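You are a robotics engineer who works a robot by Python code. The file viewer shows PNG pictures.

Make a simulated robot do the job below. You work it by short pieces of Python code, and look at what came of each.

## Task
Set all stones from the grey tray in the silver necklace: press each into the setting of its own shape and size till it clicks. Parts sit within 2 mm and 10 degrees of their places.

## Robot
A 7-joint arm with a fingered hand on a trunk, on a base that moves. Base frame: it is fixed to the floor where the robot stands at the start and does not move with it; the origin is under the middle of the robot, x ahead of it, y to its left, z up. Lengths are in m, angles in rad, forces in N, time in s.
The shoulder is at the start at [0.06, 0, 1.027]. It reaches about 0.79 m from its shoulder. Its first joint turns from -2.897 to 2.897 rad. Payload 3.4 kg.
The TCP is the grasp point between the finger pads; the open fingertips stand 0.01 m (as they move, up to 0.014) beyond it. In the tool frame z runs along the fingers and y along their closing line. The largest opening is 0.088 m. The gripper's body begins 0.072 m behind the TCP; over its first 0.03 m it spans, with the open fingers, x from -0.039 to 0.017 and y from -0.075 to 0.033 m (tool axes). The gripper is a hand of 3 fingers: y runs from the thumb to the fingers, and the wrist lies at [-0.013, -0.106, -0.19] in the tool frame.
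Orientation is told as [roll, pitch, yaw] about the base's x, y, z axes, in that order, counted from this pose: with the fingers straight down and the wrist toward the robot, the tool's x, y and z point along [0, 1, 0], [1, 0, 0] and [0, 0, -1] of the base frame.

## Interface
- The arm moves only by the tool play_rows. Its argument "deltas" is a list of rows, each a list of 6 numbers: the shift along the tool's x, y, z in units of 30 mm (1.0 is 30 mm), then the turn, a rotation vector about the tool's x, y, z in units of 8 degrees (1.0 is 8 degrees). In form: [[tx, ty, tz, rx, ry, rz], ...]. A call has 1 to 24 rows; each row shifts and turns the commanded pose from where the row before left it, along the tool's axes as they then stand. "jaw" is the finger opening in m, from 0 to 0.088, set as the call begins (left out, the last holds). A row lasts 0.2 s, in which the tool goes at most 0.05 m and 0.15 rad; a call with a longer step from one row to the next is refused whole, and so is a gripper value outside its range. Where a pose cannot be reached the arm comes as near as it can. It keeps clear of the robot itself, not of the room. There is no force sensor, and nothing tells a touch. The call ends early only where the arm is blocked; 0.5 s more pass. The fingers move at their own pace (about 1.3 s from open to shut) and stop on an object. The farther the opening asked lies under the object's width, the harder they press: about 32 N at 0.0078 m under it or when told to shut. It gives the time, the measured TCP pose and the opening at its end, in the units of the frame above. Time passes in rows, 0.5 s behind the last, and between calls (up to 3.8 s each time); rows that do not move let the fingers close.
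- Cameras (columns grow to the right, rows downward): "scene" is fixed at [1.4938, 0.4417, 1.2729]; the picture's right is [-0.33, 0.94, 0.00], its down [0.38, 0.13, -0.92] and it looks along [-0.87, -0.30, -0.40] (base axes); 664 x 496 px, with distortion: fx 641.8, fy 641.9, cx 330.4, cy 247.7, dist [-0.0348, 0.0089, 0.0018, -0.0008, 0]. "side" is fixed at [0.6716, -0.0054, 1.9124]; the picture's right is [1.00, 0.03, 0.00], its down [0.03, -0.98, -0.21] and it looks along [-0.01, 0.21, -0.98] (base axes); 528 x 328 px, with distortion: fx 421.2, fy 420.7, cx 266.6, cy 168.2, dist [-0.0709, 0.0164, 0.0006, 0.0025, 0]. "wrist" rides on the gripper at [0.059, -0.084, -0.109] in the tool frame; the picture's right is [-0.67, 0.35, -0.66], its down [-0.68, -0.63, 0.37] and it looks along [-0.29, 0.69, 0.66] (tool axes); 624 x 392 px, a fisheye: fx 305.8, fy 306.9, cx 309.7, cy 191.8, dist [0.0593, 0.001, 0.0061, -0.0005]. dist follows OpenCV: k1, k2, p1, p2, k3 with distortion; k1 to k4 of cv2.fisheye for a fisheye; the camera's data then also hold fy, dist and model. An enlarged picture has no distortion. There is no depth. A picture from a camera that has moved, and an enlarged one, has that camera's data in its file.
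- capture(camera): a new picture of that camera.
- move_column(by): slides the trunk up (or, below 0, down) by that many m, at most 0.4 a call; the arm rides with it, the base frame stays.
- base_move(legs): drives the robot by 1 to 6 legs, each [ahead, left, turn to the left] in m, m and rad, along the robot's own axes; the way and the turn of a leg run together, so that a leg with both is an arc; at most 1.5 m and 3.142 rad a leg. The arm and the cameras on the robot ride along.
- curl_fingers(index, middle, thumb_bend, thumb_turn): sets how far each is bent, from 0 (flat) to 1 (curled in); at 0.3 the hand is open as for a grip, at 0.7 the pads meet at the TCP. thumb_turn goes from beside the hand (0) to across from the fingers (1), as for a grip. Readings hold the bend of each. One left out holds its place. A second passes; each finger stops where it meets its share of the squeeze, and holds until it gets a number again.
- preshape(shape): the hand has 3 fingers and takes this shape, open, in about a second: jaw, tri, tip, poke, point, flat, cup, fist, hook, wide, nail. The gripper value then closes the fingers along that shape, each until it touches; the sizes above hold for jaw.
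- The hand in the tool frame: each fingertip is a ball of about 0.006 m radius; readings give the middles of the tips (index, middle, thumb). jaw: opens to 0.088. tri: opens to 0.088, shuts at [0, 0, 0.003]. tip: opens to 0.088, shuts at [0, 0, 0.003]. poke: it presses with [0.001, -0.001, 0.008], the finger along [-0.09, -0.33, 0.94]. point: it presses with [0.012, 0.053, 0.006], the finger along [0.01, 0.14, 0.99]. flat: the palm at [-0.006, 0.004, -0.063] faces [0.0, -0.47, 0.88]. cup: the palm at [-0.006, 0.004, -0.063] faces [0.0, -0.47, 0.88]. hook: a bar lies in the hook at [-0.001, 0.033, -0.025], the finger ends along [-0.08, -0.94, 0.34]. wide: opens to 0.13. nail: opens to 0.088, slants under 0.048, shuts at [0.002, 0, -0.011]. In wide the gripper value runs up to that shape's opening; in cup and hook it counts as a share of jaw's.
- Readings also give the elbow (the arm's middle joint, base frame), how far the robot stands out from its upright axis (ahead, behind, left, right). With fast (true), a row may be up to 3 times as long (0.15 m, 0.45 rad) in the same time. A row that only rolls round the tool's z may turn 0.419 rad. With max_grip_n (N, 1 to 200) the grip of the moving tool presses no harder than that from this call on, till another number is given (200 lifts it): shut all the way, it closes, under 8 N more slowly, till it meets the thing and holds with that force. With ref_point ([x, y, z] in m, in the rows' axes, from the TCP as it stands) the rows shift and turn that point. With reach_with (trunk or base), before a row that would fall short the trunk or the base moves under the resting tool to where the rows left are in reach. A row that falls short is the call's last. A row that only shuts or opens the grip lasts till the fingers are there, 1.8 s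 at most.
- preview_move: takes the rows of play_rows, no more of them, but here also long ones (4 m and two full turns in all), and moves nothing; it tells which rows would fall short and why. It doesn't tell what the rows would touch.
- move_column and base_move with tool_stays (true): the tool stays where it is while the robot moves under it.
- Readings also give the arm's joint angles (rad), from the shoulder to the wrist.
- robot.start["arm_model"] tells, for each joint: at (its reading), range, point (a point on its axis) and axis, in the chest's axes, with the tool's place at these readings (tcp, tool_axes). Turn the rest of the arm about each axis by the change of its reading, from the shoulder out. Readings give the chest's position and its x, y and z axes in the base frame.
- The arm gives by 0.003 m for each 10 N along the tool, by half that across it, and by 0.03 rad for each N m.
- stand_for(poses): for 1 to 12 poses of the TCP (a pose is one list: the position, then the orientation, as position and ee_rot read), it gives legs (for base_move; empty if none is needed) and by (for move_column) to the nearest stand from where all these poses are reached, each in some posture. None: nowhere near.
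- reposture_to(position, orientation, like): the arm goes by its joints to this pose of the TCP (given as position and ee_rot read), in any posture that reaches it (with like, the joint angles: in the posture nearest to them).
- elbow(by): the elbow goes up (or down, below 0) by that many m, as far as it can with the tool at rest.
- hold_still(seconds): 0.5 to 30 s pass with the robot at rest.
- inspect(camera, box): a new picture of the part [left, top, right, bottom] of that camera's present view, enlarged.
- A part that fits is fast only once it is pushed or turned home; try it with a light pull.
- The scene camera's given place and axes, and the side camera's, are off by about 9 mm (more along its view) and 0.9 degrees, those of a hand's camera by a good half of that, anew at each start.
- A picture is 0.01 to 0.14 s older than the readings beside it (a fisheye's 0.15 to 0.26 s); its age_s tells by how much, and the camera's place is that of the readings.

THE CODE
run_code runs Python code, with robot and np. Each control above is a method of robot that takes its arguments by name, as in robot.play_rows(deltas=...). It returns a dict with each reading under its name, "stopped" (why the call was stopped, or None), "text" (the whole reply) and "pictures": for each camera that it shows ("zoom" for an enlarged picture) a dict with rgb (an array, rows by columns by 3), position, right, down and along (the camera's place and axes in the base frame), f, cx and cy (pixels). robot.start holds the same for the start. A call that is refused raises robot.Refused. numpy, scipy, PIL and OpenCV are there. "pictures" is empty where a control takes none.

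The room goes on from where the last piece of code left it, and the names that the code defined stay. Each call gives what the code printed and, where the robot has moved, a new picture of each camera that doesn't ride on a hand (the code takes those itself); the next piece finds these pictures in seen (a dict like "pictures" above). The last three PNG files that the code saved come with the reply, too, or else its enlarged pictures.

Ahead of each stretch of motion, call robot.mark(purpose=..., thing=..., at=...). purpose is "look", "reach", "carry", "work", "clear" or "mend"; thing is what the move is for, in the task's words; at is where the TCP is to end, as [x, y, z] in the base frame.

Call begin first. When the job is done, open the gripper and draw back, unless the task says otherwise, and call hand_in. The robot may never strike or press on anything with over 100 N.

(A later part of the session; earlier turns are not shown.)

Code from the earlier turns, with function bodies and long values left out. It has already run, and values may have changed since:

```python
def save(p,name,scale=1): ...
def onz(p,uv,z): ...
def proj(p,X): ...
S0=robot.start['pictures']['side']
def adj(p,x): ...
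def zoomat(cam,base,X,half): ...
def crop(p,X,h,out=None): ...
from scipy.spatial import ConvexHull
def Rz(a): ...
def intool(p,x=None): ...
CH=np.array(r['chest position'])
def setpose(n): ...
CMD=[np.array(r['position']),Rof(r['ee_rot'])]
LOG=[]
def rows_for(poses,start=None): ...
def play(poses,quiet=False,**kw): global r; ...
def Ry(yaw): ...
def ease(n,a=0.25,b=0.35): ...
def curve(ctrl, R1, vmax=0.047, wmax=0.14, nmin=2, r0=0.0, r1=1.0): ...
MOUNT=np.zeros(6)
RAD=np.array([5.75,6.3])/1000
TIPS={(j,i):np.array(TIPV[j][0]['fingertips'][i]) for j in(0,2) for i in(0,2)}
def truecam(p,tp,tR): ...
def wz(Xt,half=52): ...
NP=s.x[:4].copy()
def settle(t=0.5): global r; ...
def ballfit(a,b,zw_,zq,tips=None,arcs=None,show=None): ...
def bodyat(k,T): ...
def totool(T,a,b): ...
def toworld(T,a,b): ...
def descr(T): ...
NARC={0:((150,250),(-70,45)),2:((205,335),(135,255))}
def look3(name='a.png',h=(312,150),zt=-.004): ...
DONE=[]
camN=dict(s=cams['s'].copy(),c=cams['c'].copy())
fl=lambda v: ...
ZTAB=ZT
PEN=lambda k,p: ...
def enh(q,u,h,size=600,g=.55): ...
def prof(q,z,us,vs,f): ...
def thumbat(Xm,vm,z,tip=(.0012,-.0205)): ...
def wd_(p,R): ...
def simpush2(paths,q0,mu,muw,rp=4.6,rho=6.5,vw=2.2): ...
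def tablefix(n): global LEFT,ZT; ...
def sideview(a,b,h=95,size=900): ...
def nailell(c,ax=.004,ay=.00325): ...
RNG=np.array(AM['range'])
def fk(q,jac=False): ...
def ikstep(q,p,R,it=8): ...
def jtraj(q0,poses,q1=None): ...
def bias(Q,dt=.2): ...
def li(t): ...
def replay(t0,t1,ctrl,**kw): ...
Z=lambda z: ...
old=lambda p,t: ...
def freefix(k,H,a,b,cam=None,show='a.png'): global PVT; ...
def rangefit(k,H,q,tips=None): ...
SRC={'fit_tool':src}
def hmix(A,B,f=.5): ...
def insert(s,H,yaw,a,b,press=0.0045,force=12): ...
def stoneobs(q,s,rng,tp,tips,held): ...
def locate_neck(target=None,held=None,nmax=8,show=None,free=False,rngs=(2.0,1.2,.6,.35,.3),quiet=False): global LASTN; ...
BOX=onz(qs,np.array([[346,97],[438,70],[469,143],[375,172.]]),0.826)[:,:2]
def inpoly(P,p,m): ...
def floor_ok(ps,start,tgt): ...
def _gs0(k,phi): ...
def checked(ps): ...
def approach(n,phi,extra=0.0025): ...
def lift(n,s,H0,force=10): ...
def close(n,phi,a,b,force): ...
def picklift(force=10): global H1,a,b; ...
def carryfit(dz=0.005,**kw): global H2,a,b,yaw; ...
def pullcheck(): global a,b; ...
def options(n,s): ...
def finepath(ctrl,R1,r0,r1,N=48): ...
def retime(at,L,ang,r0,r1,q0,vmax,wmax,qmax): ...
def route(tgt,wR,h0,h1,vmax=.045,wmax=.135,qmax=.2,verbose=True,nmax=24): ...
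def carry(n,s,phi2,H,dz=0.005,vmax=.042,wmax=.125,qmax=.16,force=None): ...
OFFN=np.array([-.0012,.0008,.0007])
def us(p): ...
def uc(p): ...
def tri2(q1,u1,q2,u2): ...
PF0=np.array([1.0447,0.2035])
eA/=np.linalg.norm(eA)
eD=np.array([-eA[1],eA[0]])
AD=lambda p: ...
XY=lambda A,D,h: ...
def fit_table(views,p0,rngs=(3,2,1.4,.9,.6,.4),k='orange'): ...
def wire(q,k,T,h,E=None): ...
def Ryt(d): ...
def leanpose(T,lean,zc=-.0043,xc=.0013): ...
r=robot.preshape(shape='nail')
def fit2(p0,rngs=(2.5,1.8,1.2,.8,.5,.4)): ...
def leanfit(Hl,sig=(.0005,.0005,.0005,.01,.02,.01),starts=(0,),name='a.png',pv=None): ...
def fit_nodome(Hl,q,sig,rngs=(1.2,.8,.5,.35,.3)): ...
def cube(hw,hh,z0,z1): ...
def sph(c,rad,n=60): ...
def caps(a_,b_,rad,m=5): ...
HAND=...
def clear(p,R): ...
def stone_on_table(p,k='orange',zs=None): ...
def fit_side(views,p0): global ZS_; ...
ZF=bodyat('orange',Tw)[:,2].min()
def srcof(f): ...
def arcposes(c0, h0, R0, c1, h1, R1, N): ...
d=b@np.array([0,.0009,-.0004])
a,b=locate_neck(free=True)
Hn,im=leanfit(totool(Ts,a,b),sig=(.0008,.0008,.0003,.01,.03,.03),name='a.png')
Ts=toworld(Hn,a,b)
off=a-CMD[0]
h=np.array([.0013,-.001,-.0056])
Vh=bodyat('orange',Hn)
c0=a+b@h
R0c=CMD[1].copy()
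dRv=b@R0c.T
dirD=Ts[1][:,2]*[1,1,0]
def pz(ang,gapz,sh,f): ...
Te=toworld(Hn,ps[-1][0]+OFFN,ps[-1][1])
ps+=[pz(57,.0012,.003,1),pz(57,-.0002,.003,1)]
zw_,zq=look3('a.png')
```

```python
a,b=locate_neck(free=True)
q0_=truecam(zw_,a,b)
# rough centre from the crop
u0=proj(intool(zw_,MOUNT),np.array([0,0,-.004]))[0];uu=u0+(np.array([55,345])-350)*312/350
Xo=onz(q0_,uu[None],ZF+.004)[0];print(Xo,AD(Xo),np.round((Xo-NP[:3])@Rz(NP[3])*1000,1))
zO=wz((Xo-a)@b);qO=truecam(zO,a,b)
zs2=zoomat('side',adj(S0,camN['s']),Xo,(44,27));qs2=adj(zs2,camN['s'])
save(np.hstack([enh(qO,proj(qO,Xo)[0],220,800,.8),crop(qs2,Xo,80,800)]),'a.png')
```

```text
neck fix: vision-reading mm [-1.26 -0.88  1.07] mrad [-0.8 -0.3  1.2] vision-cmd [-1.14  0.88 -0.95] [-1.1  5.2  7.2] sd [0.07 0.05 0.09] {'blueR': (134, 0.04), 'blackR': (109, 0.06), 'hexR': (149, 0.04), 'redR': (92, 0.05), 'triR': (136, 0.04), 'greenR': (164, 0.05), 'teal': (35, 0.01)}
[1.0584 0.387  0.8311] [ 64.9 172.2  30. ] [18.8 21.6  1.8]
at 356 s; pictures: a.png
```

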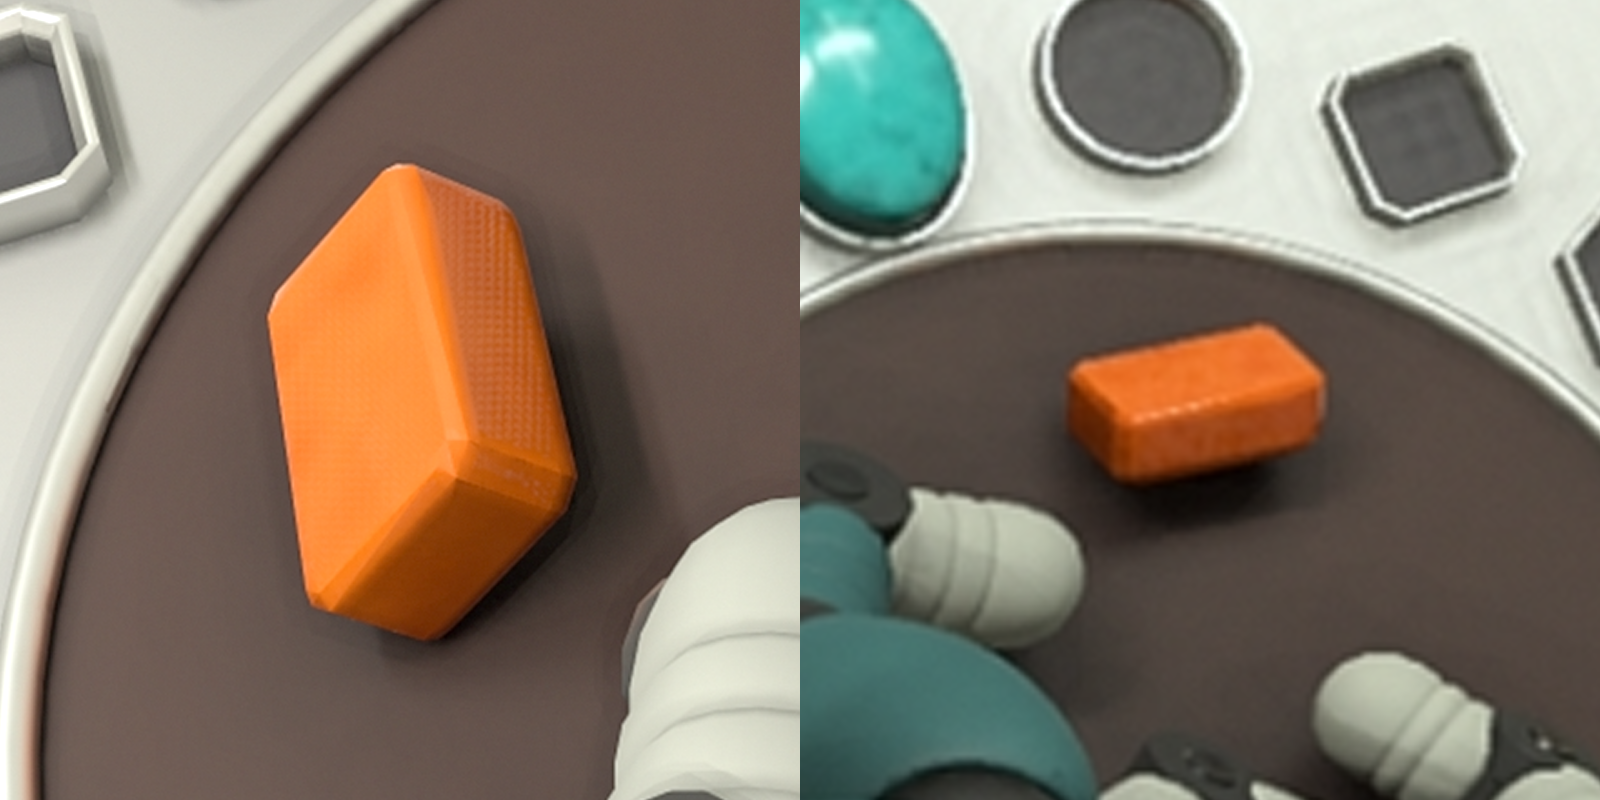

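```python
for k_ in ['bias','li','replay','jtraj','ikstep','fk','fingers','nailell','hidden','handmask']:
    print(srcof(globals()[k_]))
print(SRC['fit_tool'])
print(RAD,TIPS,NARC if np.size(NARC)<30 else np.shape(NARC))
print(len(LOG))
for i,(p,R,rr_) in enumerate(LOG): print(i,rr_['time_s'],np.round(p,4),np.round(np.degrees(rr_['ee_rot']),0),rr_['finger_gap'],rr_['fingertips'][0],rr_['fingertips'][2])
```

```text
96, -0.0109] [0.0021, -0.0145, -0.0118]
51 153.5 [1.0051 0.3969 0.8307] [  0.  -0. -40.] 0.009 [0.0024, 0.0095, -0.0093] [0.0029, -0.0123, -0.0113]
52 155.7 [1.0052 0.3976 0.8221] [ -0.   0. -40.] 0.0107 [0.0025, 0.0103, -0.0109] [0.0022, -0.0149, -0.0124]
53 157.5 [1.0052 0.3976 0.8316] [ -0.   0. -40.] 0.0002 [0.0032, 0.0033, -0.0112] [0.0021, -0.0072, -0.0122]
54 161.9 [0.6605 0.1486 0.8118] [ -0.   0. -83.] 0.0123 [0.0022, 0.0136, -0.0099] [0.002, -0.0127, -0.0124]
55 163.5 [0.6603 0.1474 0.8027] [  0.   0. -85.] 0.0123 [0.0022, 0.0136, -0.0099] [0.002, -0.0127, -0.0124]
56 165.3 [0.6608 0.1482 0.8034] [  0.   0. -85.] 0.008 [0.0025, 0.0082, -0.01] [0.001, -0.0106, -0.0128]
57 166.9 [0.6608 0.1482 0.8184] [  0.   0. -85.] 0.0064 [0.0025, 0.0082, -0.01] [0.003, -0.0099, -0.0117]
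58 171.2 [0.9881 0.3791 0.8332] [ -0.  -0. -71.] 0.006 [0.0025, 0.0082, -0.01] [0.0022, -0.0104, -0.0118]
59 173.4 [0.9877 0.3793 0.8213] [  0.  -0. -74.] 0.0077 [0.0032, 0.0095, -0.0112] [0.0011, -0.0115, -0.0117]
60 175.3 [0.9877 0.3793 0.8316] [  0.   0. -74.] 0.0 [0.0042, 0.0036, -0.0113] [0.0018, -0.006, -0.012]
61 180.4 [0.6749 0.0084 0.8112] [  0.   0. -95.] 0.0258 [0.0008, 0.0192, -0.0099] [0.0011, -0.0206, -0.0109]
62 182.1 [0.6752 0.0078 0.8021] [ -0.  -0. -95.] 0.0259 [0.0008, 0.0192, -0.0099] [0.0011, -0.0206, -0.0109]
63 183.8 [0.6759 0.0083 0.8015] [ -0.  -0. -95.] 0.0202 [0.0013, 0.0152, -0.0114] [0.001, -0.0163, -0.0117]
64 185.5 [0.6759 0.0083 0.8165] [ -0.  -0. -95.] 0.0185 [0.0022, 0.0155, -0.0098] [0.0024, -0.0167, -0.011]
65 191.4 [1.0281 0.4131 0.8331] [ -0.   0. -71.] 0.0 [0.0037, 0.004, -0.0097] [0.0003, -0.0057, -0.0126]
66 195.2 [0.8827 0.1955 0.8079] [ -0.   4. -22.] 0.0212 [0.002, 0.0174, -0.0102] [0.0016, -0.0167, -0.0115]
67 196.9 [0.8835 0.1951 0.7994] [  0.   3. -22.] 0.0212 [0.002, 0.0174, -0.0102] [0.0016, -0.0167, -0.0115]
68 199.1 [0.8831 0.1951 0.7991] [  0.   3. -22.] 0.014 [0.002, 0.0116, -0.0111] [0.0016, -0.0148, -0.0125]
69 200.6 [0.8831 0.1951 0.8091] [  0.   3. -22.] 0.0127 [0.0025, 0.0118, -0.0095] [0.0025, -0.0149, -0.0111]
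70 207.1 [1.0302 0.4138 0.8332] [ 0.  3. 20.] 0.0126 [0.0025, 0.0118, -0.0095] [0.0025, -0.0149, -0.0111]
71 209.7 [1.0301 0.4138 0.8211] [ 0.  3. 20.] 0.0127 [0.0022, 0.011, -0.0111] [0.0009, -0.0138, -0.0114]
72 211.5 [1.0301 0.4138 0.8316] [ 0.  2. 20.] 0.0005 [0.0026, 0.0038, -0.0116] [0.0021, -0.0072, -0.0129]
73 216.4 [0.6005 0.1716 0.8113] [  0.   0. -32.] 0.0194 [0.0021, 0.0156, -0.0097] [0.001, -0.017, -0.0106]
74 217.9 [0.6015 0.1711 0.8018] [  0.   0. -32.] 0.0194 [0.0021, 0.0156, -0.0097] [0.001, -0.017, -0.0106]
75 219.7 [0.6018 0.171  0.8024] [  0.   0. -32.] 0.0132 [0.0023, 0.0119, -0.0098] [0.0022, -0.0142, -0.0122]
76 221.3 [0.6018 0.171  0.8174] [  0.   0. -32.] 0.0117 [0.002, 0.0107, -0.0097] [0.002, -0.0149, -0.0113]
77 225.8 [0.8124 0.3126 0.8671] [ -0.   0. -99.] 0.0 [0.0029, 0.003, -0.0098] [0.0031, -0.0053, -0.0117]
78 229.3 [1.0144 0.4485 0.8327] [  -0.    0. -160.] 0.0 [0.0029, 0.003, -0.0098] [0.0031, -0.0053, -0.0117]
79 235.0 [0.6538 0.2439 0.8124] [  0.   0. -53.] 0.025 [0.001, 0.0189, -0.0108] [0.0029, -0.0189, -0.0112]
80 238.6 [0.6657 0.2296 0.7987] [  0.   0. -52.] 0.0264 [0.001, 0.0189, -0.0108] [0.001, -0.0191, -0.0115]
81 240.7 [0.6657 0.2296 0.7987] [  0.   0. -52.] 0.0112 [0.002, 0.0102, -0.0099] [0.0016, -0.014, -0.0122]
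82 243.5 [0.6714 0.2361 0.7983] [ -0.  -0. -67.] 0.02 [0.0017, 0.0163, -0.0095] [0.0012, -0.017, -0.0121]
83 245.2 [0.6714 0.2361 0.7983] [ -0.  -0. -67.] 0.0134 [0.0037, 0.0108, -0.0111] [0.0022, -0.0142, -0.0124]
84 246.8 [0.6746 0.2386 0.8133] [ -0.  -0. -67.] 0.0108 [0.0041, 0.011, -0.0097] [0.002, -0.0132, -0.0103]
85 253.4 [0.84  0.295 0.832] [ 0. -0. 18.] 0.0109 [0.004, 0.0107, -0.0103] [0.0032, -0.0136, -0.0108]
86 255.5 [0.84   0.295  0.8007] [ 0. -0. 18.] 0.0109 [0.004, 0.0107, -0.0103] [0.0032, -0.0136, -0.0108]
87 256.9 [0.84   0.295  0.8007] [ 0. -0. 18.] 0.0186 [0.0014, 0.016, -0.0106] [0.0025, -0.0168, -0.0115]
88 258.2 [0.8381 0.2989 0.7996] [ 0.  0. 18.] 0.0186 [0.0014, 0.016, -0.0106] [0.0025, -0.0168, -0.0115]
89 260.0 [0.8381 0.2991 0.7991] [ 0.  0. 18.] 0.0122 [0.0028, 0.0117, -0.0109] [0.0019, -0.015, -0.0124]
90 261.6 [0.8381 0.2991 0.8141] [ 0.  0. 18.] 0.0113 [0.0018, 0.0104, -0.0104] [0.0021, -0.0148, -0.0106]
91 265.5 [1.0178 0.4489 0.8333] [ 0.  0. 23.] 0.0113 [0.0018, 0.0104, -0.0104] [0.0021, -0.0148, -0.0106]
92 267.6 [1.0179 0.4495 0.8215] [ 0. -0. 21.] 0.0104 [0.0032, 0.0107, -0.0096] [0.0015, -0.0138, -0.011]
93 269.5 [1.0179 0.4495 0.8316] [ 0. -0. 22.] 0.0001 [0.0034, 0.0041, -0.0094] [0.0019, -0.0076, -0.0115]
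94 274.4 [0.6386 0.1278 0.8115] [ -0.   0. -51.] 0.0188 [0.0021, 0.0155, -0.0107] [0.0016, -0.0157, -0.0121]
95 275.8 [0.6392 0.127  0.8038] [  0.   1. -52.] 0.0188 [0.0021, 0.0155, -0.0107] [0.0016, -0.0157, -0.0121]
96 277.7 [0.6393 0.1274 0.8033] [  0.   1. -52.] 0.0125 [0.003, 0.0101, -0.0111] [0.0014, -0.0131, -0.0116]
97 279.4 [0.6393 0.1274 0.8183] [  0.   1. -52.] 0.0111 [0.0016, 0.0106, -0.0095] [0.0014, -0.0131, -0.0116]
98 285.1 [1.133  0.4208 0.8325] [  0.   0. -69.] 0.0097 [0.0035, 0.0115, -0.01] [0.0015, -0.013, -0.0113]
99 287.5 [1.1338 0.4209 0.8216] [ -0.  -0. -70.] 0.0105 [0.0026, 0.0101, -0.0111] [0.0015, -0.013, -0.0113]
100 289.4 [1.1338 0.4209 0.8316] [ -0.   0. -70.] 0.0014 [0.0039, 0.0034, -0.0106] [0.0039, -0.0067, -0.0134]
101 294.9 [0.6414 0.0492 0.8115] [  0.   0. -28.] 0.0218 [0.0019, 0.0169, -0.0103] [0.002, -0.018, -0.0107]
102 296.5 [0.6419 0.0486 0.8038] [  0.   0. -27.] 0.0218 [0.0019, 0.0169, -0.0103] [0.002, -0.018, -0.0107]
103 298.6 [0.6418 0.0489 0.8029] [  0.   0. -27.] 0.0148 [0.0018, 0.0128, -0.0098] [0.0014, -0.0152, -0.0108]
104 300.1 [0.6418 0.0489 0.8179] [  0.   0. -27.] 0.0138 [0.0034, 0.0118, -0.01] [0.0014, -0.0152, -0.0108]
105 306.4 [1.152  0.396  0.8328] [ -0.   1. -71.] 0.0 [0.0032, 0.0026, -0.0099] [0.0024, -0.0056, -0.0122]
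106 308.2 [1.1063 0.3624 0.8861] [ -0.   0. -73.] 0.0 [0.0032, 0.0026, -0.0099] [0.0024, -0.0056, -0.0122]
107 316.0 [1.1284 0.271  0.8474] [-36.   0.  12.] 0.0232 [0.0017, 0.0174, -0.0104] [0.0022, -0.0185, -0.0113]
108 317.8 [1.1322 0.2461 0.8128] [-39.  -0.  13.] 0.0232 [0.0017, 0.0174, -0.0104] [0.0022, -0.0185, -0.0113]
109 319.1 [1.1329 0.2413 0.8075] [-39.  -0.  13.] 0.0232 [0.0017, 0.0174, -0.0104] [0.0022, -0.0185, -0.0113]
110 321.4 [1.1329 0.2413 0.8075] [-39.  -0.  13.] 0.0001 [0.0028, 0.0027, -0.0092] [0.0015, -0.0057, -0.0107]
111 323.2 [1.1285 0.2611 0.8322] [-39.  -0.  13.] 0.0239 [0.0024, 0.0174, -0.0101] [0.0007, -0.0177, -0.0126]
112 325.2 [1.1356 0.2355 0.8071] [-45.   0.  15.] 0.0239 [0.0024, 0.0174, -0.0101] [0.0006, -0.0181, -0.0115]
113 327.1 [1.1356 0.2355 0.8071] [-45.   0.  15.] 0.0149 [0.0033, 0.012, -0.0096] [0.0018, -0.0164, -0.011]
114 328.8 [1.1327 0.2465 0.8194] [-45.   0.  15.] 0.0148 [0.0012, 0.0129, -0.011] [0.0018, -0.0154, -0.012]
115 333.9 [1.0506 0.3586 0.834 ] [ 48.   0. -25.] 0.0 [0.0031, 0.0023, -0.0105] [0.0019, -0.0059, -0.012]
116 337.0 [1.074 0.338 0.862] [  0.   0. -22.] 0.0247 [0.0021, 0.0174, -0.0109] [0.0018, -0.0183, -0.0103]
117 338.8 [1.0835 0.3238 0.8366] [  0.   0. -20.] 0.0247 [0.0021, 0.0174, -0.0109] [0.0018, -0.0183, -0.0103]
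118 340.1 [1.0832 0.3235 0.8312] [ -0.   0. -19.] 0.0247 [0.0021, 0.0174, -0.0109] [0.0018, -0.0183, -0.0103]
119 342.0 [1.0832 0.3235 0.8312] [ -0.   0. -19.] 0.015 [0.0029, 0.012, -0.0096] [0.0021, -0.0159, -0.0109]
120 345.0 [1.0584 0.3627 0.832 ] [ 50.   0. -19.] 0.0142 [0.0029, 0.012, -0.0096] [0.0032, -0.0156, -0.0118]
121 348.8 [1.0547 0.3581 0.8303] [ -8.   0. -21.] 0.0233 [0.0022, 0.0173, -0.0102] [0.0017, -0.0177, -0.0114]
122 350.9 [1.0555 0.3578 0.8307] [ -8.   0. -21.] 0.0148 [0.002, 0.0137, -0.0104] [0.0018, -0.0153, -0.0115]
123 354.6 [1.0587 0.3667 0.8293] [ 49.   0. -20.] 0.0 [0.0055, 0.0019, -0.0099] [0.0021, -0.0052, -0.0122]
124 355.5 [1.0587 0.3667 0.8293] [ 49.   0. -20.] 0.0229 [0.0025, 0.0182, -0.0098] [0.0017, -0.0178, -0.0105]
at 356 s; pictures: none, as the robot has not moved
```

```python
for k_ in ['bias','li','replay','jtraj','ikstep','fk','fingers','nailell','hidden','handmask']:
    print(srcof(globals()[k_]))
print(SRC['fit_tool'])
print(RAD,TIPS,NARC if np.size(NARC)<30 else np.shape(NARC))
for i,(p,R,rr_) in enumerate(LOG[:52]): print(i,rr_['time_s'],np.round(p,4),np.round(np.degrees(rr_['ee_rot']),0),rr_['finger_gap'],rr_['shape'])
```

```text
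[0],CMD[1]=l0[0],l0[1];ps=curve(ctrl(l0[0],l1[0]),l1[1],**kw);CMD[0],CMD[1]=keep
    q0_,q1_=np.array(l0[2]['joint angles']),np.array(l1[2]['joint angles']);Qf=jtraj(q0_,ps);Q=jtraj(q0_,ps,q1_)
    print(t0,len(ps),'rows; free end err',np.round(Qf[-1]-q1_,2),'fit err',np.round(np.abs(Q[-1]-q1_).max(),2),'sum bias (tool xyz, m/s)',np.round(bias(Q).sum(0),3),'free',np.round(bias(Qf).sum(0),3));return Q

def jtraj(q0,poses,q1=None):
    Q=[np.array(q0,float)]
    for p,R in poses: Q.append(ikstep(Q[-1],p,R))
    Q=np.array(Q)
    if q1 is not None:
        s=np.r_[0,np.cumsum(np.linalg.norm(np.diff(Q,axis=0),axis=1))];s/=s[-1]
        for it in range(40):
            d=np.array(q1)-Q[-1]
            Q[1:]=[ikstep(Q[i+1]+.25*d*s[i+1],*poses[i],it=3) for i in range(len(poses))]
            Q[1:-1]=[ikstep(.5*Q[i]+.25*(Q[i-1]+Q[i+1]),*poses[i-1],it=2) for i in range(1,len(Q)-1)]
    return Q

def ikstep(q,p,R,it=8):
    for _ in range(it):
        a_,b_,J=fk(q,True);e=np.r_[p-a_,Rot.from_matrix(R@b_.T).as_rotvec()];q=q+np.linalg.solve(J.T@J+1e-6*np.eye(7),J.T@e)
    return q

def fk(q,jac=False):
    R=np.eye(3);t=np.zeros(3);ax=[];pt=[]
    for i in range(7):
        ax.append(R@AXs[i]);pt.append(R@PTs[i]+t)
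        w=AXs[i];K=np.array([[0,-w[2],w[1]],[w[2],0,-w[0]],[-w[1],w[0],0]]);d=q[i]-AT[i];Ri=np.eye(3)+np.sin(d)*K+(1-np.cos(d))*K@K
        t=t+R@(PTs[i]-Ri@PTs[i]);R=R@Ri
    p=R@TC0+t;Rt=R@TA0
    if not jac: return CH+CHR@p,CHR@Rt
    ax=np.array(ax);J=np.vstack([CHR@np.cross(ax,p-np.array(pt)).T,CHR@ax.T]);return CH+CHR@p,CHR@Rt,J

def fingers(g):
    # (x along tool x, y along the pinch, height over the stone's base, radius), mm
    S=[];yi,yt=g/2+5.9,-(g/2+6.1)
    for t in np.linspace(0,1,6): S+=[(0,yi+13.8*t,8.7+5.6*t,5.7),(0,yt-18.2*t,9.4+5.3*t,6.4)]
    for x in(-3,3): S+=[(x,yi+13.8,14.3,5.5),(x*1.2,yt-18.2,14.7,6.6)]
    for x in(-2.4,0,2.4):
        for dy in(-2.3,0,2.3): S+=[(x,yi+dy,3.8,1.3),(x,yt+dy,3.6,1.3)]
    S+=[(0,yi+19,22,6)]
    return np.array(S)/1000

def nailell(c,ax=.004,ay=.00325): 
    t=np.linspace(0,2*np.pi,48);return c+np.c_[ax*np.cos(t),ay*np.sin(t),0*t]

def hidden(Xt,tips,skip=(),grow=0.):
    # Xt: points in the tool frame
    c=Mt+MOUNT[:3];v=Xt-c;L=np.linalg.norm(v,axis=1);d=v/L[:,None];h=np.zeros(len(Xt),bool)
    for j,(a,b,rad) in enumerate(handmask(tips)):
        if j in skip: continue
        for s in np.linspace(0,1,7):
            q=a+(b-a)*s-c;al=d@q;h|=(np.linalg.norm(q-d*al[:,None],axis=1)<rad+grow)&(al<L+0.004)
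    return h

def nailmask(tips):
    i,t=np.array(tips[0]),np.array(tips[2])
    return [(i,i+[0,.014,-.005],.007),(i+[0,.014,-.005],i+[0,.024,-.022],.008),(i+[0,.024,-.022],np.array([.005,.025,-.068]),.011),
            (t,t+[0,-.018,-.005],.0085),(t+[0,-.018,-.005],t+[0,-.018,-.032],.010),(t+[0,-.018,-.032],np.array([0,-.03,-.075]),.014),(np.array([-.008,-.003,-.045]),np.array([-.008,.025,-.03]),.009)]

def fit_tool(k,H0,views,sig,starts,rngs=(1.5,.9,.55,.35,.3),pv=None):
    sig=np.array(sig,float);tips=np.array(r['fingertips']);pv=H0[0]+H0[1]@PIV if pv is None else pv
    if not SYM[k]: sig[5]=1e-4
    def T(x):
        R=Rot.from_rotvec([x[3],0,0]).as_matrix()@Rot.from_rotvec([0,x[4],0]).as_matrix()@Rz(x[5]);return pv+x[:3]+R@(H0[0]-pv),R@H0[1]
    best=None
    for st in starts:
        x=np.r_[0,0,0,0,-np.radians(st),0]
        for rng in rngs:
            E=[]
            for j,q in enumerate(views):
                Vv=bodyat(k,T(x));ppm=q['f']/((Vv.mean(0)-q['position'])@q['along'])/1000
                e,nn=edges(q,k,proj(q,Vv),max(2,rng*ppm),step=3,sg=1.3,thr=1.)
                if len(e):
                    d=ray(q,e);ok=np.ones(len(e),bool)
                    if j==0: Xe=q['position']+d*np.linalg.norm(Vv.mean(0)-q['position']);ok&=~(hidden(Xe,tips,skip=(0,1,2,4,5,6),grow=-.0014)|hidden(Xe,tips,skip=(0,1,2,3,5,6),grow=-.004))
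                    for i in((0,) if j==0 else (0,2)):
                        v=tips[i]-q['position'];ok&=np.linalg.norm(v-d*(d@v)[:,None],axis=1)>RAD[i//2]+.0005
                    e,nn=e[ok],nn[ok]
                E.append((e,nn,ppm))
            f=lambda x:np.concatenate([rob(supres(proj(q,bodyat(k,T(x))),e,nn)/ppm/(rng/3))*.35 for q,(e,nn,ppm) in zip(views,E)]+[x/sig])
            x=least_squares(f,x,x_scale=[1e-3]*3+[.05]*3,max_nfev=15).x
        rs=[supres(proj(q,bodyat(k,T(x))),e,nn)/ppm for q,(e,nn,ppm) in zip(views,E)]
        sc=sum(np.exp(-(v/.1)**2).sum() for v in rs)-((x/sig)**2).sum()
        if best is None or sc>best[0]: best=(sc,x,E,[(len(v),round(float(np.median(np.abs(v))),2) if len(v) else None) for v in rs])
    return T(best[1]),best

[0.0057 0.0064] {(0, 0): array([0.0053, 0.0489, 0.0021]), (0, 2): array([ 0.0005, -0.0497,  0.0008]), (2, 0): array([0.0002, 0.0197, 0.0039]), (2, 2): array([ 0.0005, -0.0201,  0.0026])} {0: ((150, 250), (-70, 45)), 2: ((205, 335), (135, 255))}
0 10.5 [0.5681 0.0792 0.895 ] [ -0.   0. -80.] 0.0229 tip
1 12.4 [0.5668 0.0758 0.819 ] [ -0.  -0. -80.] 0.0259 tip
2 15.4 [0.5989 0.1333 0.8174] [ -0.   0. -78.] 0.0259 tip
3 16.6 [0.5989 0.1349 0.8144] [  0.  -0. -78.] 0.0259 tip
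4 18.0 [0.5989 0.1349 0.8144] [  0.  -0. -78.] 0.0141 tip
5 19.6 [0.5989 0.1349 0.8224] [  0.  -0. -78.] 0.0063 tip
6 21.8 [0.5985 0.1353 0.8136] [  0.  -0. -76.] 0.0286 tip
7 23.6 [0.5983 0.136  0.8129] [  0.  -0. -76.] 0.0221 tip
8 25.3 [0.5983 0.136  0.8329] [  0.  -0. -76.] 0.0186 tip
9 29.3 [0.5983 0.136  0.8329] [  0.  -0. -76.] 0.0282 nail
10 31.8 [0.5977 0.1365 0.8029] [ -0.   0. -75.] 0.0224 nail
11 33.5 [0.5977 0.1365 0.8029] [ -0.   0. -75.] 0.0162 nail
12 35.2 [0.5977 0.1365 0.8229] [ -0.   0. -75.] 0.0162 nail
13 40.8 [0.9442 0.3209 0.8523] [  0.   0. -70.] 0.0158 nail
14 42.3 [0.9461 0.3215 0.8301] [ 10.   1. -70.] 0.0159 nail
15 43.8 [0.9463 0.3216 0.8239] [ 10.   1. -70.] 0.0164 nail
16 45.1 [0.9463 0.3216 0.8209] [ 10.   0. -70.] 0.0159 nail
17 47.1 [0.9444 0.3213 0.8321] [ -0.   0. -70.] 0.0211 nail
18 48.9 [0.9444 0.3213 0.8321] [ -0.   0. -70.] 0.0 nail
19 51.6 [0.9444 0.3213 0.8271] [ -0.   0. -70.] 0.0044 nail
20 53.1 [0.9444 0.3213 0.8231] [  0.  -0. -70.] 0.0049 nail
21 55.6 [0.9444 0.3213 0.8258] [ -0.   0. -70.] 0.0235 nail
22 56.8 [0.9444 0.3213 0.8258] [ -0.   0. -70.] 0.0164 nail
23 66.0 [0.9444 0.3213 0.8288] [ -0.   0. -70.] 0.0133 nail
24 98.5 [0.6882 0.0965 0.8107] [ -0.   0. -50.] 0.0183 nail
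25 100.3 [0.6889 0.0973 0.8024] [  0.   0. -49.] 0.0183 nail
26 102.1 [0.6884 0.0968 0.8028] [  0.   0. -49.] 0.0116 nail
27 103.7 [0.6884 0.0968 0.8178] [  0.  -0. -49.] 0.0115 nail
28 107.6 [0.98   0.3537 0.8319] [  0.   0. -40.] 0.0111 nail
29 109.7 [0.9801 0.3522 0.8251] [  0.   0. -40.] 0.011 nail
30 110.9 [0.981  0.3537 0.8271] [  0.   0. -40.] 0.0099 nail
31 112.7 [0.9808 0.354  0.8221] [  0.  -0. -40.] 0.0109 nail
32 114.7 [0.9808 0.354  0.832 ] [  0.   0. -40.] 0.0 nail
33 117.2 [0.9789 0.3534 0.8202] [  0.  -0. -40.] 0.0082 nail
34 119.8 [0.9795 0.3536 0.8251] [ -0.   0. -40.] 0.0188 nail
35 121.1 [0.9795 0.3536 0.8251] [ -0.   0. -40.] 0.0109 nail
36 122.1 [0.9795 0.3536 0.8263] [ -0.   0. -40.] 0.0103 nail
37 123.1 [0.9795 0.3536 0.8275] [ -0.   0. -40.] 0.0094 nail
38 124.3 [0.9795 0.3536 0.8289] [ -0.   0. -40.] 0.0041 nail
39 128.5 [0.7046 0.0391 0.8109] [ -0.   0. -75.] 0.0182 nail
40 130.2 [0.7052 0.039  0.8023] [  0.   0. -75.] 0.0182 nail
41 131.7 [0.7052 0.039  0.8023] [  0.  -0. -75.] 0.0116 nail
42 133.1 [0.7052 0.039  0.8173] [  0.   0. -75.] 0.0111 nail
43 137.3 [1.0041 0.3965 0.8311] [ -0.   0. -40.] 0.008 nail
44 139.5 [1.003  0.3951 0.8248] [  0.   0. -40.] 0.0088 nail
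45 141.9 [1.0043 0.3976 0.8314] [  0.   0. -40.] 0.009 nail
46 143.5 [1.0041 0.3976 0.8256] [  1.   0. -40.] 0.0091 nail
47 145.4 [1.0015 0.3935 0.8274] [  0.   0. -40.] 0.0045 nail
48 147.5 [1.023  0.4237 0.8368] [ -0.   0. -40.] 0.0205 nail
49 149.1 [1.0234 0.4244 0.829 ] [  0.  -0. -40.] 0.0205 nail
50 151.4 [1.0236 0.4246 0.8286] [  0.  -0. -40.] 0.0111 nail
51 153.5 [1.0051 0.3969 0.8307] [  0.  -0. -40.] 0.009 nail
at 356 s; pictures: none, as the robot has not moved
```

```python
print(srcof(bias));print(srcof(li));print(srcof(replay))
# pose of the upside-down bar
best=None
for yw in(-5,0,5):
    for dd in(-2,0,2):
        p,sc,E=fit_table([qO,qs2],[AD(Xo)[0],AD(Xo)[1]+dd,yw,180,0])
        if best is None or sc>best[1]: best=(p,sc,E)
pU,sc,E=best;print(np.round(pU,2),sc);TU=stone_on_table(pU);print(TU)
save(np.hstack([wire(qO,'orange',TU,240,E[:1]),wire(qs2,'orange',TU,50)]),'a.png')
```

```text
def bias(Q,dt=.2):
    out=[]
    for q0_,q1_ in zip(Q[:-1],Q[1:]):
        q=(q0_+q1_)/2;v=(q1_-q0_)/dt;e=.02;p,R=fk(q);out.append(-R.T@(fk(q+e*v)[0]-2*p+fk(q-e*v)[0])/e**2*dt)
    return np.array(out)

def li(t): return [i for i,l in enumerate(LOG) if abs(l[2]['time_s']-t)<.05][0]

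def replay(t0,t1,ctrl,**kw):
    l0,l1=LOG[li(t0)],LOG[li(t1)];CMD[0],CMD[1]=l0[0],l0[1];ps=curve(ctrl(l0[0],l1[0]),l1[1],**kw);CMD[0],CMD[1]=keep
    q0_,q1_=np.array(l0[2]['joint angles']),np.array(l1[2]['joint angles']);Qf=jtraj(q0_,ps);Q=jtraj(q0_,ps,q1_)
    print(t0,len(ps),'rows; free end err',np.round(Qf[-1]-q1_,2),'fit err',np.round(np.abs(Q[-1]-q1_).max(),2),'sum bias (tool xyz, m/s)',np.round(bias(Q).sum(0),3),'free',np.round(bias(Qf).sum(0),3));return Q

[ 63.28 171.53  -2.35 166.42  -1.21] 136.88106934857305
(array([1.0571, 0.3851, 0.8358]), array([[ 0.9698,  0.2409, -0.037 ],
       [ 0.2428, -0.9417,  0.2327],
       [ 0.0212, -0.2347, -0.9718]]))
at 356 s; pictures: a.png
```

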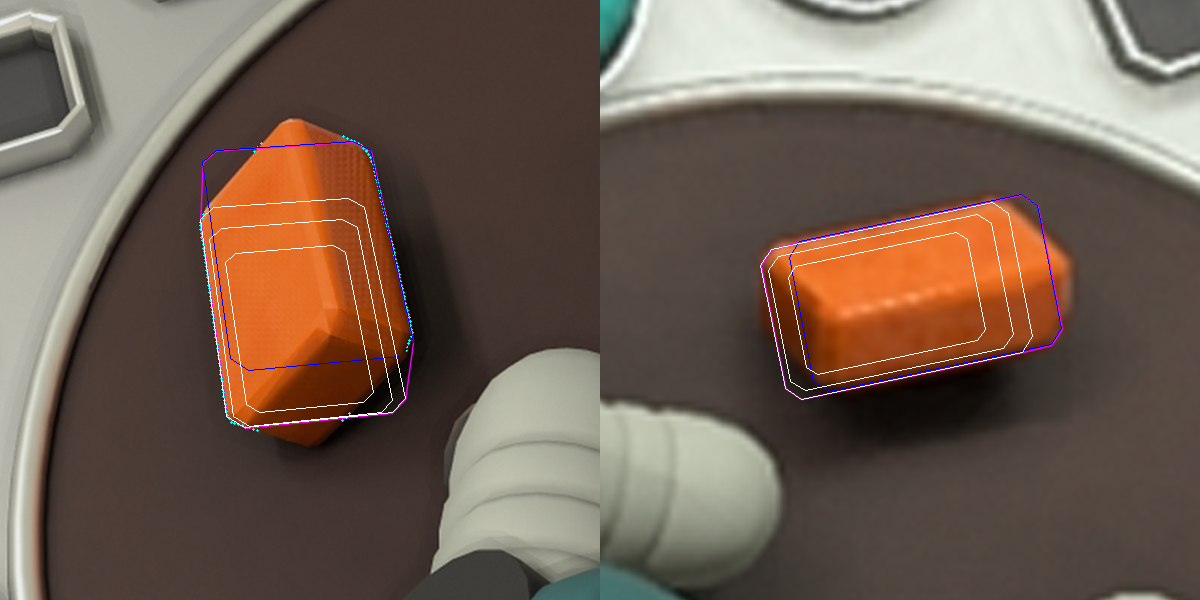

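```python
res_=[]
for th_ in(-150,-135,-120,-105,-60,-45,45,60,105,120,135,150):
    p,sc,E=fit_table([qO,qs2],[63.3,171.5,-2.3,th_,0]);res_.append((sc,p,E));print(th_,np.round(p,1),round(sc))
sc,pU,E=max(res_,key=lambda t:t[0]);TU=stone_on_table(pU);print(TU)
save(np.hstack([wire(qO,'orange',TU,240,E[:1]),wire(qs2,'orange',TU,50)]),'a.png')
```

```text
-150 [  63.   171.    -2.4 -149.9    0.2] 43
-135 [  62.7  171.1   -2.2 -136.2   -0.2] 220
-120 [  62.7  171.1   -2.7 -135.4   -0.7] 202
-105 [  62.7  171.1   -2.5 -135.    -0.5] 209
-60 [ 63.1 170.8 -15.8 -84.2   0.4] 45
-45 [ 62.8 170.6 -13.3 -75.2   0. ] 35
45 [ 63.  171.6  -2.3  44.6   0. ] 178
60 [ 62.8 171.6  -2.6  47.2  -0. ] 161
105 [ 63.3 171.6 -20.2 101.6  -0.2] 39
120 [ 63.1 171.2 -13.7 100.5  -0.3] 42
135 [ 65.2 171.4  -2.3 134.6   0.1] 73
150 [ 63.3 171.6  -2.3 150.   -0. ] 15
(array([1.056 , 0.3877, 0.8358]), array([[ 0.9696,  0.1736,  0.1723],
       [ 0.2446, -0.7001, -0.6709],
       [ 0.0042,  0.6926, -0.7213]]))
at 356 s; pictures: a.png
```

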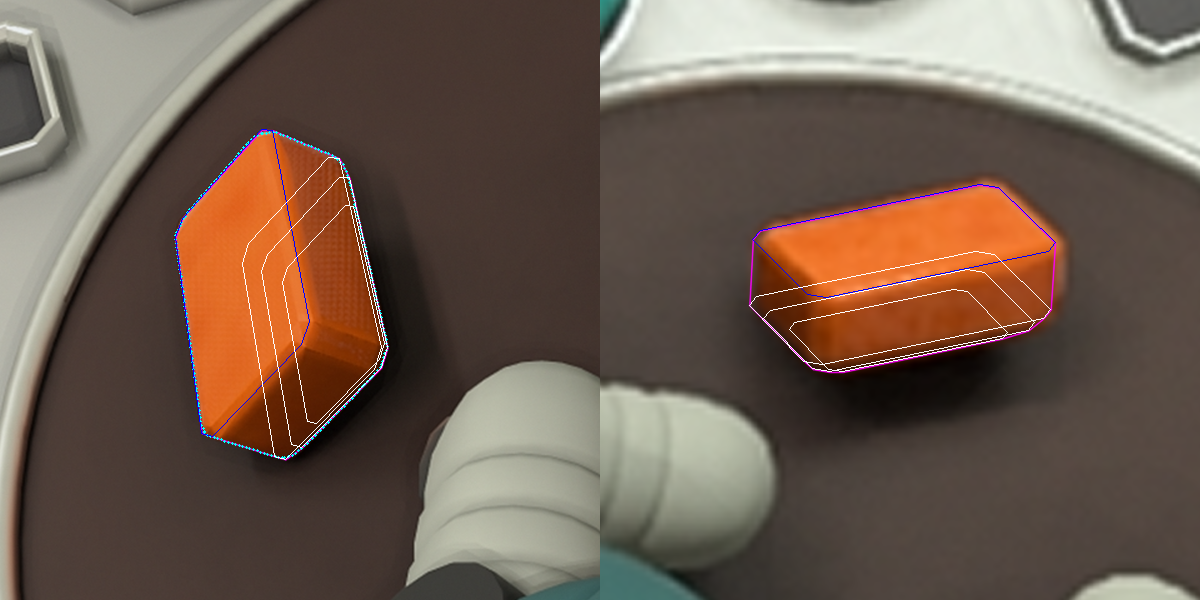

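```python
l0,l1=LOG[122],LOG[123]
Q=jtraj(np.array(l0[2]['joint angles']),ps,np.array(l1[2]['joint angles']));print('last roll bias',bias(Q).sum(0).round(3),np.abs(np.diff(Q,axis=0)).max().round(2))
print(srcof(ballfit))
print(HAND.shape,HAND.min(0),HAND.max(0))
yU=np.degrees(np.arctan2(TU[1][1,0],TU[1][0,0]));cs=np.array([0,.0026,.0032]);cW=TU[0]+TU[1]@cs;hb=np.array([.0016,-.0005,-.0108])
print(yU,cW,(cW[2]-ZF)*1000)
def ballpose(c,yaw,lean): R=Ry(yaw)@Ryt(lean);return c-R@hb,R
for ln in(60,55,50,45,30,0,-20,-30,-35,-40,-45):
    p,R=ballpose(cW+[0,0,.002*(ln<45)],yU,ln);q=ikstep(np.array(r['joint angles']),p,R,30);print(ln,clear(p,R),np.round(q,2),np.round(np.minimum(q-RNG[:,0],RNG[:,1]-q).min(),2))
```

```text
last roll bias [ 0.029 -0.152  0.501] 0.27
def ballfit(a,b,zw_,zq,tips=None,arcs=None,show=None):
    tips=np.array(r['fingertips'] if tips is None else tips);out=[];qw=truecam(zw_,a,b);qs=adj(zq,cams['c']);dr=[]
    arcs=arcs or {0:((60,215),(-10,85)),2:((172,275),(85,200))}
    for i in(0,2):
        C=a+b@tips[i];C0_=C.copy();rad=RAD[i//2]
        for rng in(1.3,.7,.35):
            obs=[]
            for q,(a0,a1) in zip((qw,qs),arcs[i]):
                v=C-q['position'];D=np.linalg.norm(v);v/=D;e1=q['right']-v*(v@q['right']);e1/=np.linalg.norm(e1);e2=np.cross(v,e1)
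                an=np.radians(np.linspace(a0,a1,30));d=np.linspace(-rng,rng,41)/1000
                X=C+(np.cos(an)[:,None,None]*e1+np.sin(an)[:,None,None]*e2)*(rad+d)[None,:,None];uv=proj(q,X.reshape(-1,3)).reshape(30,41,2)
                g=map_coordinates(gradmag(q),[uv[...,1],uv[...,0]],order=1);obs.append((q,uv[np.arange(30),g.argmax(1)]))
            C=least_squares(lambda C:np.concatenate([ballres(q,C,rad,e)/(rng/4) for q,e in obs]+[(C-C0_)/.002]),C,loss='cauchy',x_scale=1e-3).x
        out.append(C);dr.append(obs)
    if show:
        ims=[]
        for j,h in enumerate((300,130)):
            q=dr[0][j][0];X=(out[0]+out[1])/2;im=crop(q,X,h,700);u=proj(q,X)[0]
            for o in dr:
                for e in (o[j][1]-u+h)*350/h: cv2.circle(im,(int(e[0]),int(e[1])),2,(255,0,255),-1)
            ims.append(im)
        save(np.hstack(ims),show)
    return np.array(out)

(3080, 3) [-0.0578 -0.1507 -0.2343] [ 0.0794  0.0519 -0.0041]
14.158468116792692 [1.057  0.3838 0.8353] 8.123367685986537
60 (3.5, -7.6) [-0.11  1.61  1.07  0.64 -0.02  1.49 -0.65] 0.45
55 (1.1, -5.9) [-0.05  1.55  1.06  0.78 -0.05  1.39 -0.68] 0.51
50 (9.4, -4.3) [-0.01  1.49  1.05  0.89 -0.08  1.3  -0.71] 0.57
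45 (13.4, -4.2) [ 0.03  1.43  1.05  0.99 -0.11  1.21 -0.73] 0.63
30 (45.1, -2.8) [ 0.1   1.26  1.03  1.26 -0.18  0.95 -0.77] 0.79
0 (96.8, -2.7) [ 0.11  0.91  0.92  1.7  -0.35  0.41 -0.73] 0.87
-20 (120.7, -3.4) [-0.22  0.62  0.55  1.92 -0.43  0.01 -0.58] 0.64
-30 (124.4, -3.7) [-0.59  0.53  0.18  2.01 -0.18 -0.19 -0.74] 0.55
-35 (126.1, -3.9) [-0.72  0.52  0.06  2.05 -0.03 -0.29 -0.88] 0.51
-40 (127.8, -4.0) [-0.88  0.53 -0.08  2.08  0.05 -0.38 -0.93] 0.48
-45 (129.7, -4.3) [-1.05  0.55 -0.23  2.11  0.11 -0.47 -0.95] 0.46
at 356 s; pictures: none, as the robot has not moved
```

```python
keep=(CMD[0].copy(),CMD[1].copy());rk=r
cases=[(12,13,'orange1 ok'),(27,28,'pink ok roll'),(42,43,'blue drift'),(57,58,'black ok'),(64,65,'teal DROP'),(69,70,'teal ok'),(76,77,'brown DROP'),(84,85,'brown xdrift'),(90,91,'brown ok'),(97,98,'yellow ok'),(104,105,'orange DROP'),(114,115,'fetch DROP')]
for i0,i1,nm in cases:
    l0,l1=LOG[i0],LOG[i1];N=int(round((l1[2]['time_s']-l0[2]['time_s']-1.1)/.2));CMD[0],CMD[1]=l0[0].copy(),l0[1].copy()
    out=(l0[0]+l1[0])/2-CH;out[2]=0;out/=np.linalg.norm(out);txt=''
    for bul in((0,) if i0<95 else (0,.16)):
        m=(l0[0]+l1[0])/2+out*bul;m[2]=.865
        at,L,ang=finepath([l0[0]+[0,0,.035],m,l1[0]+[0,0,.04],l1[0]+[0,0,.017],l1[0]],l1[1],.02,.96)
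        pp=[at(x) for x in ease(N)];Q=jtraj(np.array(l0[2]['joint angles']),pp,np.array(l1[2]['joint angles']));Bc=np.cumsum(bias(Q),0)
        txt+=f' | bul {bul} sum {Bc[-1].round(2)} xrange {Bc[:,0].min():.2f} {Bc[:,0].max():.2f} zmax {Bc[:,2].max():.2f} err {np.abs(Q[-1]-l1[2]["joint angles"]).max():.2f}'
    print(nm,N,txt)
CMD[0],CMD[1]=keep
```

```text
orange1 ok 22  | bul 0 sum [0.02 0.09 0.04] xrange 0.00 0.02 zmax 0.05 err 0.01
pink ok roll 14  | bul 0 sum [-0.02  0.2  -0.04] xrange -0.02 -0.00 zmax -0.00 err 0.00
blue drift 16  | bul 0 sum [ 0.04  0.2  -0.04] xrange -0.00 0.05 zmax -0.00 err 0.00
black ok 16  | bul 0 sum [-0.    0.04  0.44] xrange -0.05 -0.00 zmax 0.47 err 1.47
teal DROP 24  | bul 0 sum [ 0.12  0.13 -0.05] xrange -0.00 0.12 zmax 0.00 err 0.01
teal ok 27  | bul 0 sum [-0.02  0.04 -0.  ] xrange -0.02 -0.00 zmax 0.00 err 0.01
brown DROP 17  | bul 0 sum [-2062.76  3753.1   4925.76] xrange -2062.76 -253.03 zmax 4925.76 err 2.84
brown xdrift 27  | bul 0 sum [-0.09  0.03  0.24] xrange -0.09 0.02 zmax 0.24 err 2.18
brown ok 14  | bul 0 sum [-0.08  0.01 -0.01] xrange -0.08 -0.00 zmax -0.00 err 0.01
yellow ok 23  | bul 0 sum [-0.02  0.12  0.34] xrange -0.03 0.02 zmax 0.40 err 0.01 | bul 0.16 sum [-0.06  0.12  0.28] xrange -0.07 -0.00 zmax 0.30 err 0.01
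orange DROP 26  | bul 0 sum [-0.07  0.21  0.19] xrange -0.08 -0.00 zmax 0.23 err 0.01 | bul 0.16 sum [-0.07  0.16  0.19] xrange -0.07 -0.00 zmax 0.20 err 0.01
fetch DROP 20  | bul 0 sum [ 0.04 -0.09  0.25] xrange 0.00 0.08 zmax 0.25 err 0.00 | bul 0.16 sum [ 0.03 -0.06  0.24] xrange 0.00 0.08 zmax 0.24 err 0.00
at 356 s; pictures: none, as the robot has not moved
```

```python
def clear(p,R,extra=None):
    W=HAND@R.T+p;A_=(W[:,:2]-PF0)@eA;D_=(W[:,:2]-PF0)@eD;h=W[:,2]-ZTAB
    def bx(lo,hi): X_=np.c_[A_,D_,h];return np.linalg.norm(np.maximum(0,np.maximum(np.array(lo)-X_,X_-np.array(hi))),axis=1).min()*1000
    e=np.roll(BOX,-1,0)-BOX;nn=np.c_[e[:,1],-e[:,0]]/np.linalg.norm(e,axis=1)[:,None];nn*=np.sign(((BOX.mean(0)-BOX)*nn).sum(1))[:,None];inb=((W[:,None,:2]-BOX)*nn).sum(2).min(1)>-.002
    Lc=(W-NP[:3])@Rz(NP[3]);rr=np.hypot(Lc[:,0],Lc[:,1])
    top=np.where(inb,.8271,.813);top=np.where(((rr>.041)&(rr<.052))|((rr>.044)&(rr<.126)&(Lc[:,1]>-.022)),.8295,top)
    for s in DONE: top=np.where(np.linalg.norm(W[:,:2]-setpose(s)[0][:2],axis=1)<.012,.8352,top)
    i=(W[:,2]-top).argmin()
    return round(float(min(bx([0,-.11,0],[.117,.009,.0755]),bx([.019,0,.073],[.097,.034,.0755]))),1),round(float((W[i,2]-top[i])*1000),1),np.round(HAND[i]*1000).astype(int).tolist()
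for ln in(52,50,47,45,30,0,-20,-30,-35,-40,-45):
    p,R=ballpose(cW+[0,0,.002*(ln<45)],yU,ln);print(ln,clear(p,R))
print(clear(a,b))
print(np.round((TU[0]-NP[:3])@Rz(NP[3])*1000,1))
```

```text
52 (7.1, -1.0, [-15, 27, -21])
50 (9.4, -0.3, [-15, 27, -21])
47 (10.8, 0.7, [-15, 27, -21])
45 (13.4, 1.3, [-15, 27, -21])
30 (45.1, 2.6, [1, 19, -5])
0 (96.8, 2.6, [5, 19, -6])
-20 (120.7, 2.1, [5, 20, -6])
-30 (124.4, 2.2, [7, 19, -8])
-35 (126.1, 2.0, [7, 19, -8])
-40 (127.8, 2.6, [7, 22, -9])
-45 (129.7, 2.3, [7, 22, -9])
(19.6, 2.3, [-16, 21, -20])
[16.8 23.1  6.4]
at 356 s; pictures: none, as the robot has not moved
```

```python
def fing_tool(tips):
    i,t=np.array(tips[0]),np.array(tips[2]);S=[]
    for f in np.linspace(0,1,6): S+=[np.r_[i+f*np.array([0,.0138,-.0056]),.0057],np.r_[t+f*np.array([0,-.0182,-.0053]),.0064]]
    for x in(-.0024,0,.0024):
        for dy in(-.0023,0,.0023): S+=[np.r_[i+[x,dy,.0049+.0013],.0013],np.r_[t+[x,dy,.0058+.0013],.0013]]
    return np.array(S)
def stone_clr(p,R,T,k,tips):
    S=fing_tool(tips);W=S[:,:3]@R.T+p;eq=ConvexHull(bodyat(k,T)).equations
    return round(float(((W@eq[:,:3].T+eq[:,3]).max(1)-S[:,3]).min()*1000),1)
LN0=45
pG,RG_=ballpose(cW,yU,LN0);offc=a-CMD[0];print(offc)
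pre=pG-RG_@[0,0,.006]
ps=curve([CMD[0]+[0,-.001,.008],pG-RG_@[0,0,.02]-offc,pre-offc],RG_,vmax=.01,wmax=.11,r0=.05,r1=.8)
tipsO=[[.0016,.0195,-.0102],0,[.0016,-.020,-.0112]]
for p,R in ps: print(np.round(p,4),clear(p+offc,R),stone_clr(p+offc,R,TU,'orange',tipsO))
H_=HAND;HAND=H_[H_[:,0]>.03]
for ln in(-40,-45,-50): print(ln,clear(*ballpose(cW+[0,0,.002],yU,ln)))
HAND=H_
```

```text
[-0.0011  0.0009 -0.001 ]
[1.0587 0.3667 0.8301] (19.6, 3.0, [-16, 21, -20]) 7.1
[1.0587 0.3668 0.832 ] (17.6, 5.1, [-16, 21, -20]) 7.4
[1.0589 0.368  0.8347] (16.0, 8.1, [-16, 21, -20]) 9.1
[1.0592 0.3705 0.8367] (17.1, 10.4, [-3, -18, -6]) 9.6
[1.0593 0.3736 0.8374] (20.0, 11.2, [-3, -18, -6]) 9.1
[1.0592 0.3767 0.8371] (24.3, 11.0, [-3, -18, -6]) 7.9
[1.059  0.3797 0.8359] (19.3, 9.7, [-15, 27, -21]) 6.5
[1.0587 0.3822 0.8343] (14.2, 8.2, [-15, 27, -21]) 6.2
[1.0583 0.3839 0.833 ] (13.5, 6.8, [-15, 27, -21]) 4.8
[1.0581 0.3848 0.832 ] (13.2, 5.9, [-15, 27, -21]) 3.8
[1.058  0.3852 0.8317] (13.1, 5.6, [-15, 27, -21]) 3.5
-40 (227.9, 54.3, [73, -86, -110])
-45 (232.2, 43.9, [73, -86, -110])
-50 (236.1, 33.4, [73, -86, -110])
at 356 s; pictures: none, as the robot has not moved
```

```python
checked(ps)
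robot.mark(purpose='mend',thing='orange stone lying crown down',at=fl(pG))
play(ps,jaw=0.027);settle()
a,b=locate_neck(free=True)
Hn,im=leanfit(totool(TU,a,b),sig=(.001,.001,.001,.01,.02,.02),name=None)
print('contact pt in tool',np.round((Hn[0]+Hn[1]@cs)*1000,2),'want',hb*1000,r['fingertips'],clear(a,b))
zw_,zq=look3(None)
qs3=adj(zoomat('side',adj(S0,camN['s']),cW,(44,27)),camN['s'])
save(np.hstack([im,wire(qs3,'orange',toworld(Hn,a,b),60)]),'a.png')
```

```text
t 358.6 pos [1.0579 0.3874 0.8291] err mm [-0.1  2.2 -2.6] rot mrad [2. 4. 3.] gap 0.0272 tips [0.0026, 0.0196, -0.0104] [0.0021, -0.02, -0.012]  {"joints allow a turn about the tool's z of": [2.094, -0.349]}
neck fix: vision-reading mm [-1.57 -0.88  1.45] mrad [-1.9  0.2  3.6] vision-cmd [-1.69  1.12 -0.94] [0.9 4.  3.5] sd [0.08 0.08 0.12] {'blueR': (134, 0.05), 'blackR': (126, 0.05), 'hexR': (65, 0.07), 'greenR': (165, 0.05), 'triR': (137, 0.05), 'ovalR': (129, 0.02), 'teal': (19, 0.01), 'blueL': (18, 0.04)}
shift [-0.13 -0.04 -0.47] [ 0.2  0.7 -0.7] [(181, 0.04)] 139 contact in tool [ 1.65 -0.07  0.15]
contact pt in tool [ 1.18 -0.09 -5.53] want [  1.6  -0.5 -10.8] [[0.0026, 0.0196, -0.0104], [-0.0076, -0.0026, -0.039], [0.0021, -0.02, -0.012]] (13.1, 5.4, [-15, 27, -21])
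at 359 s; pictures: scene, side, a.png
```

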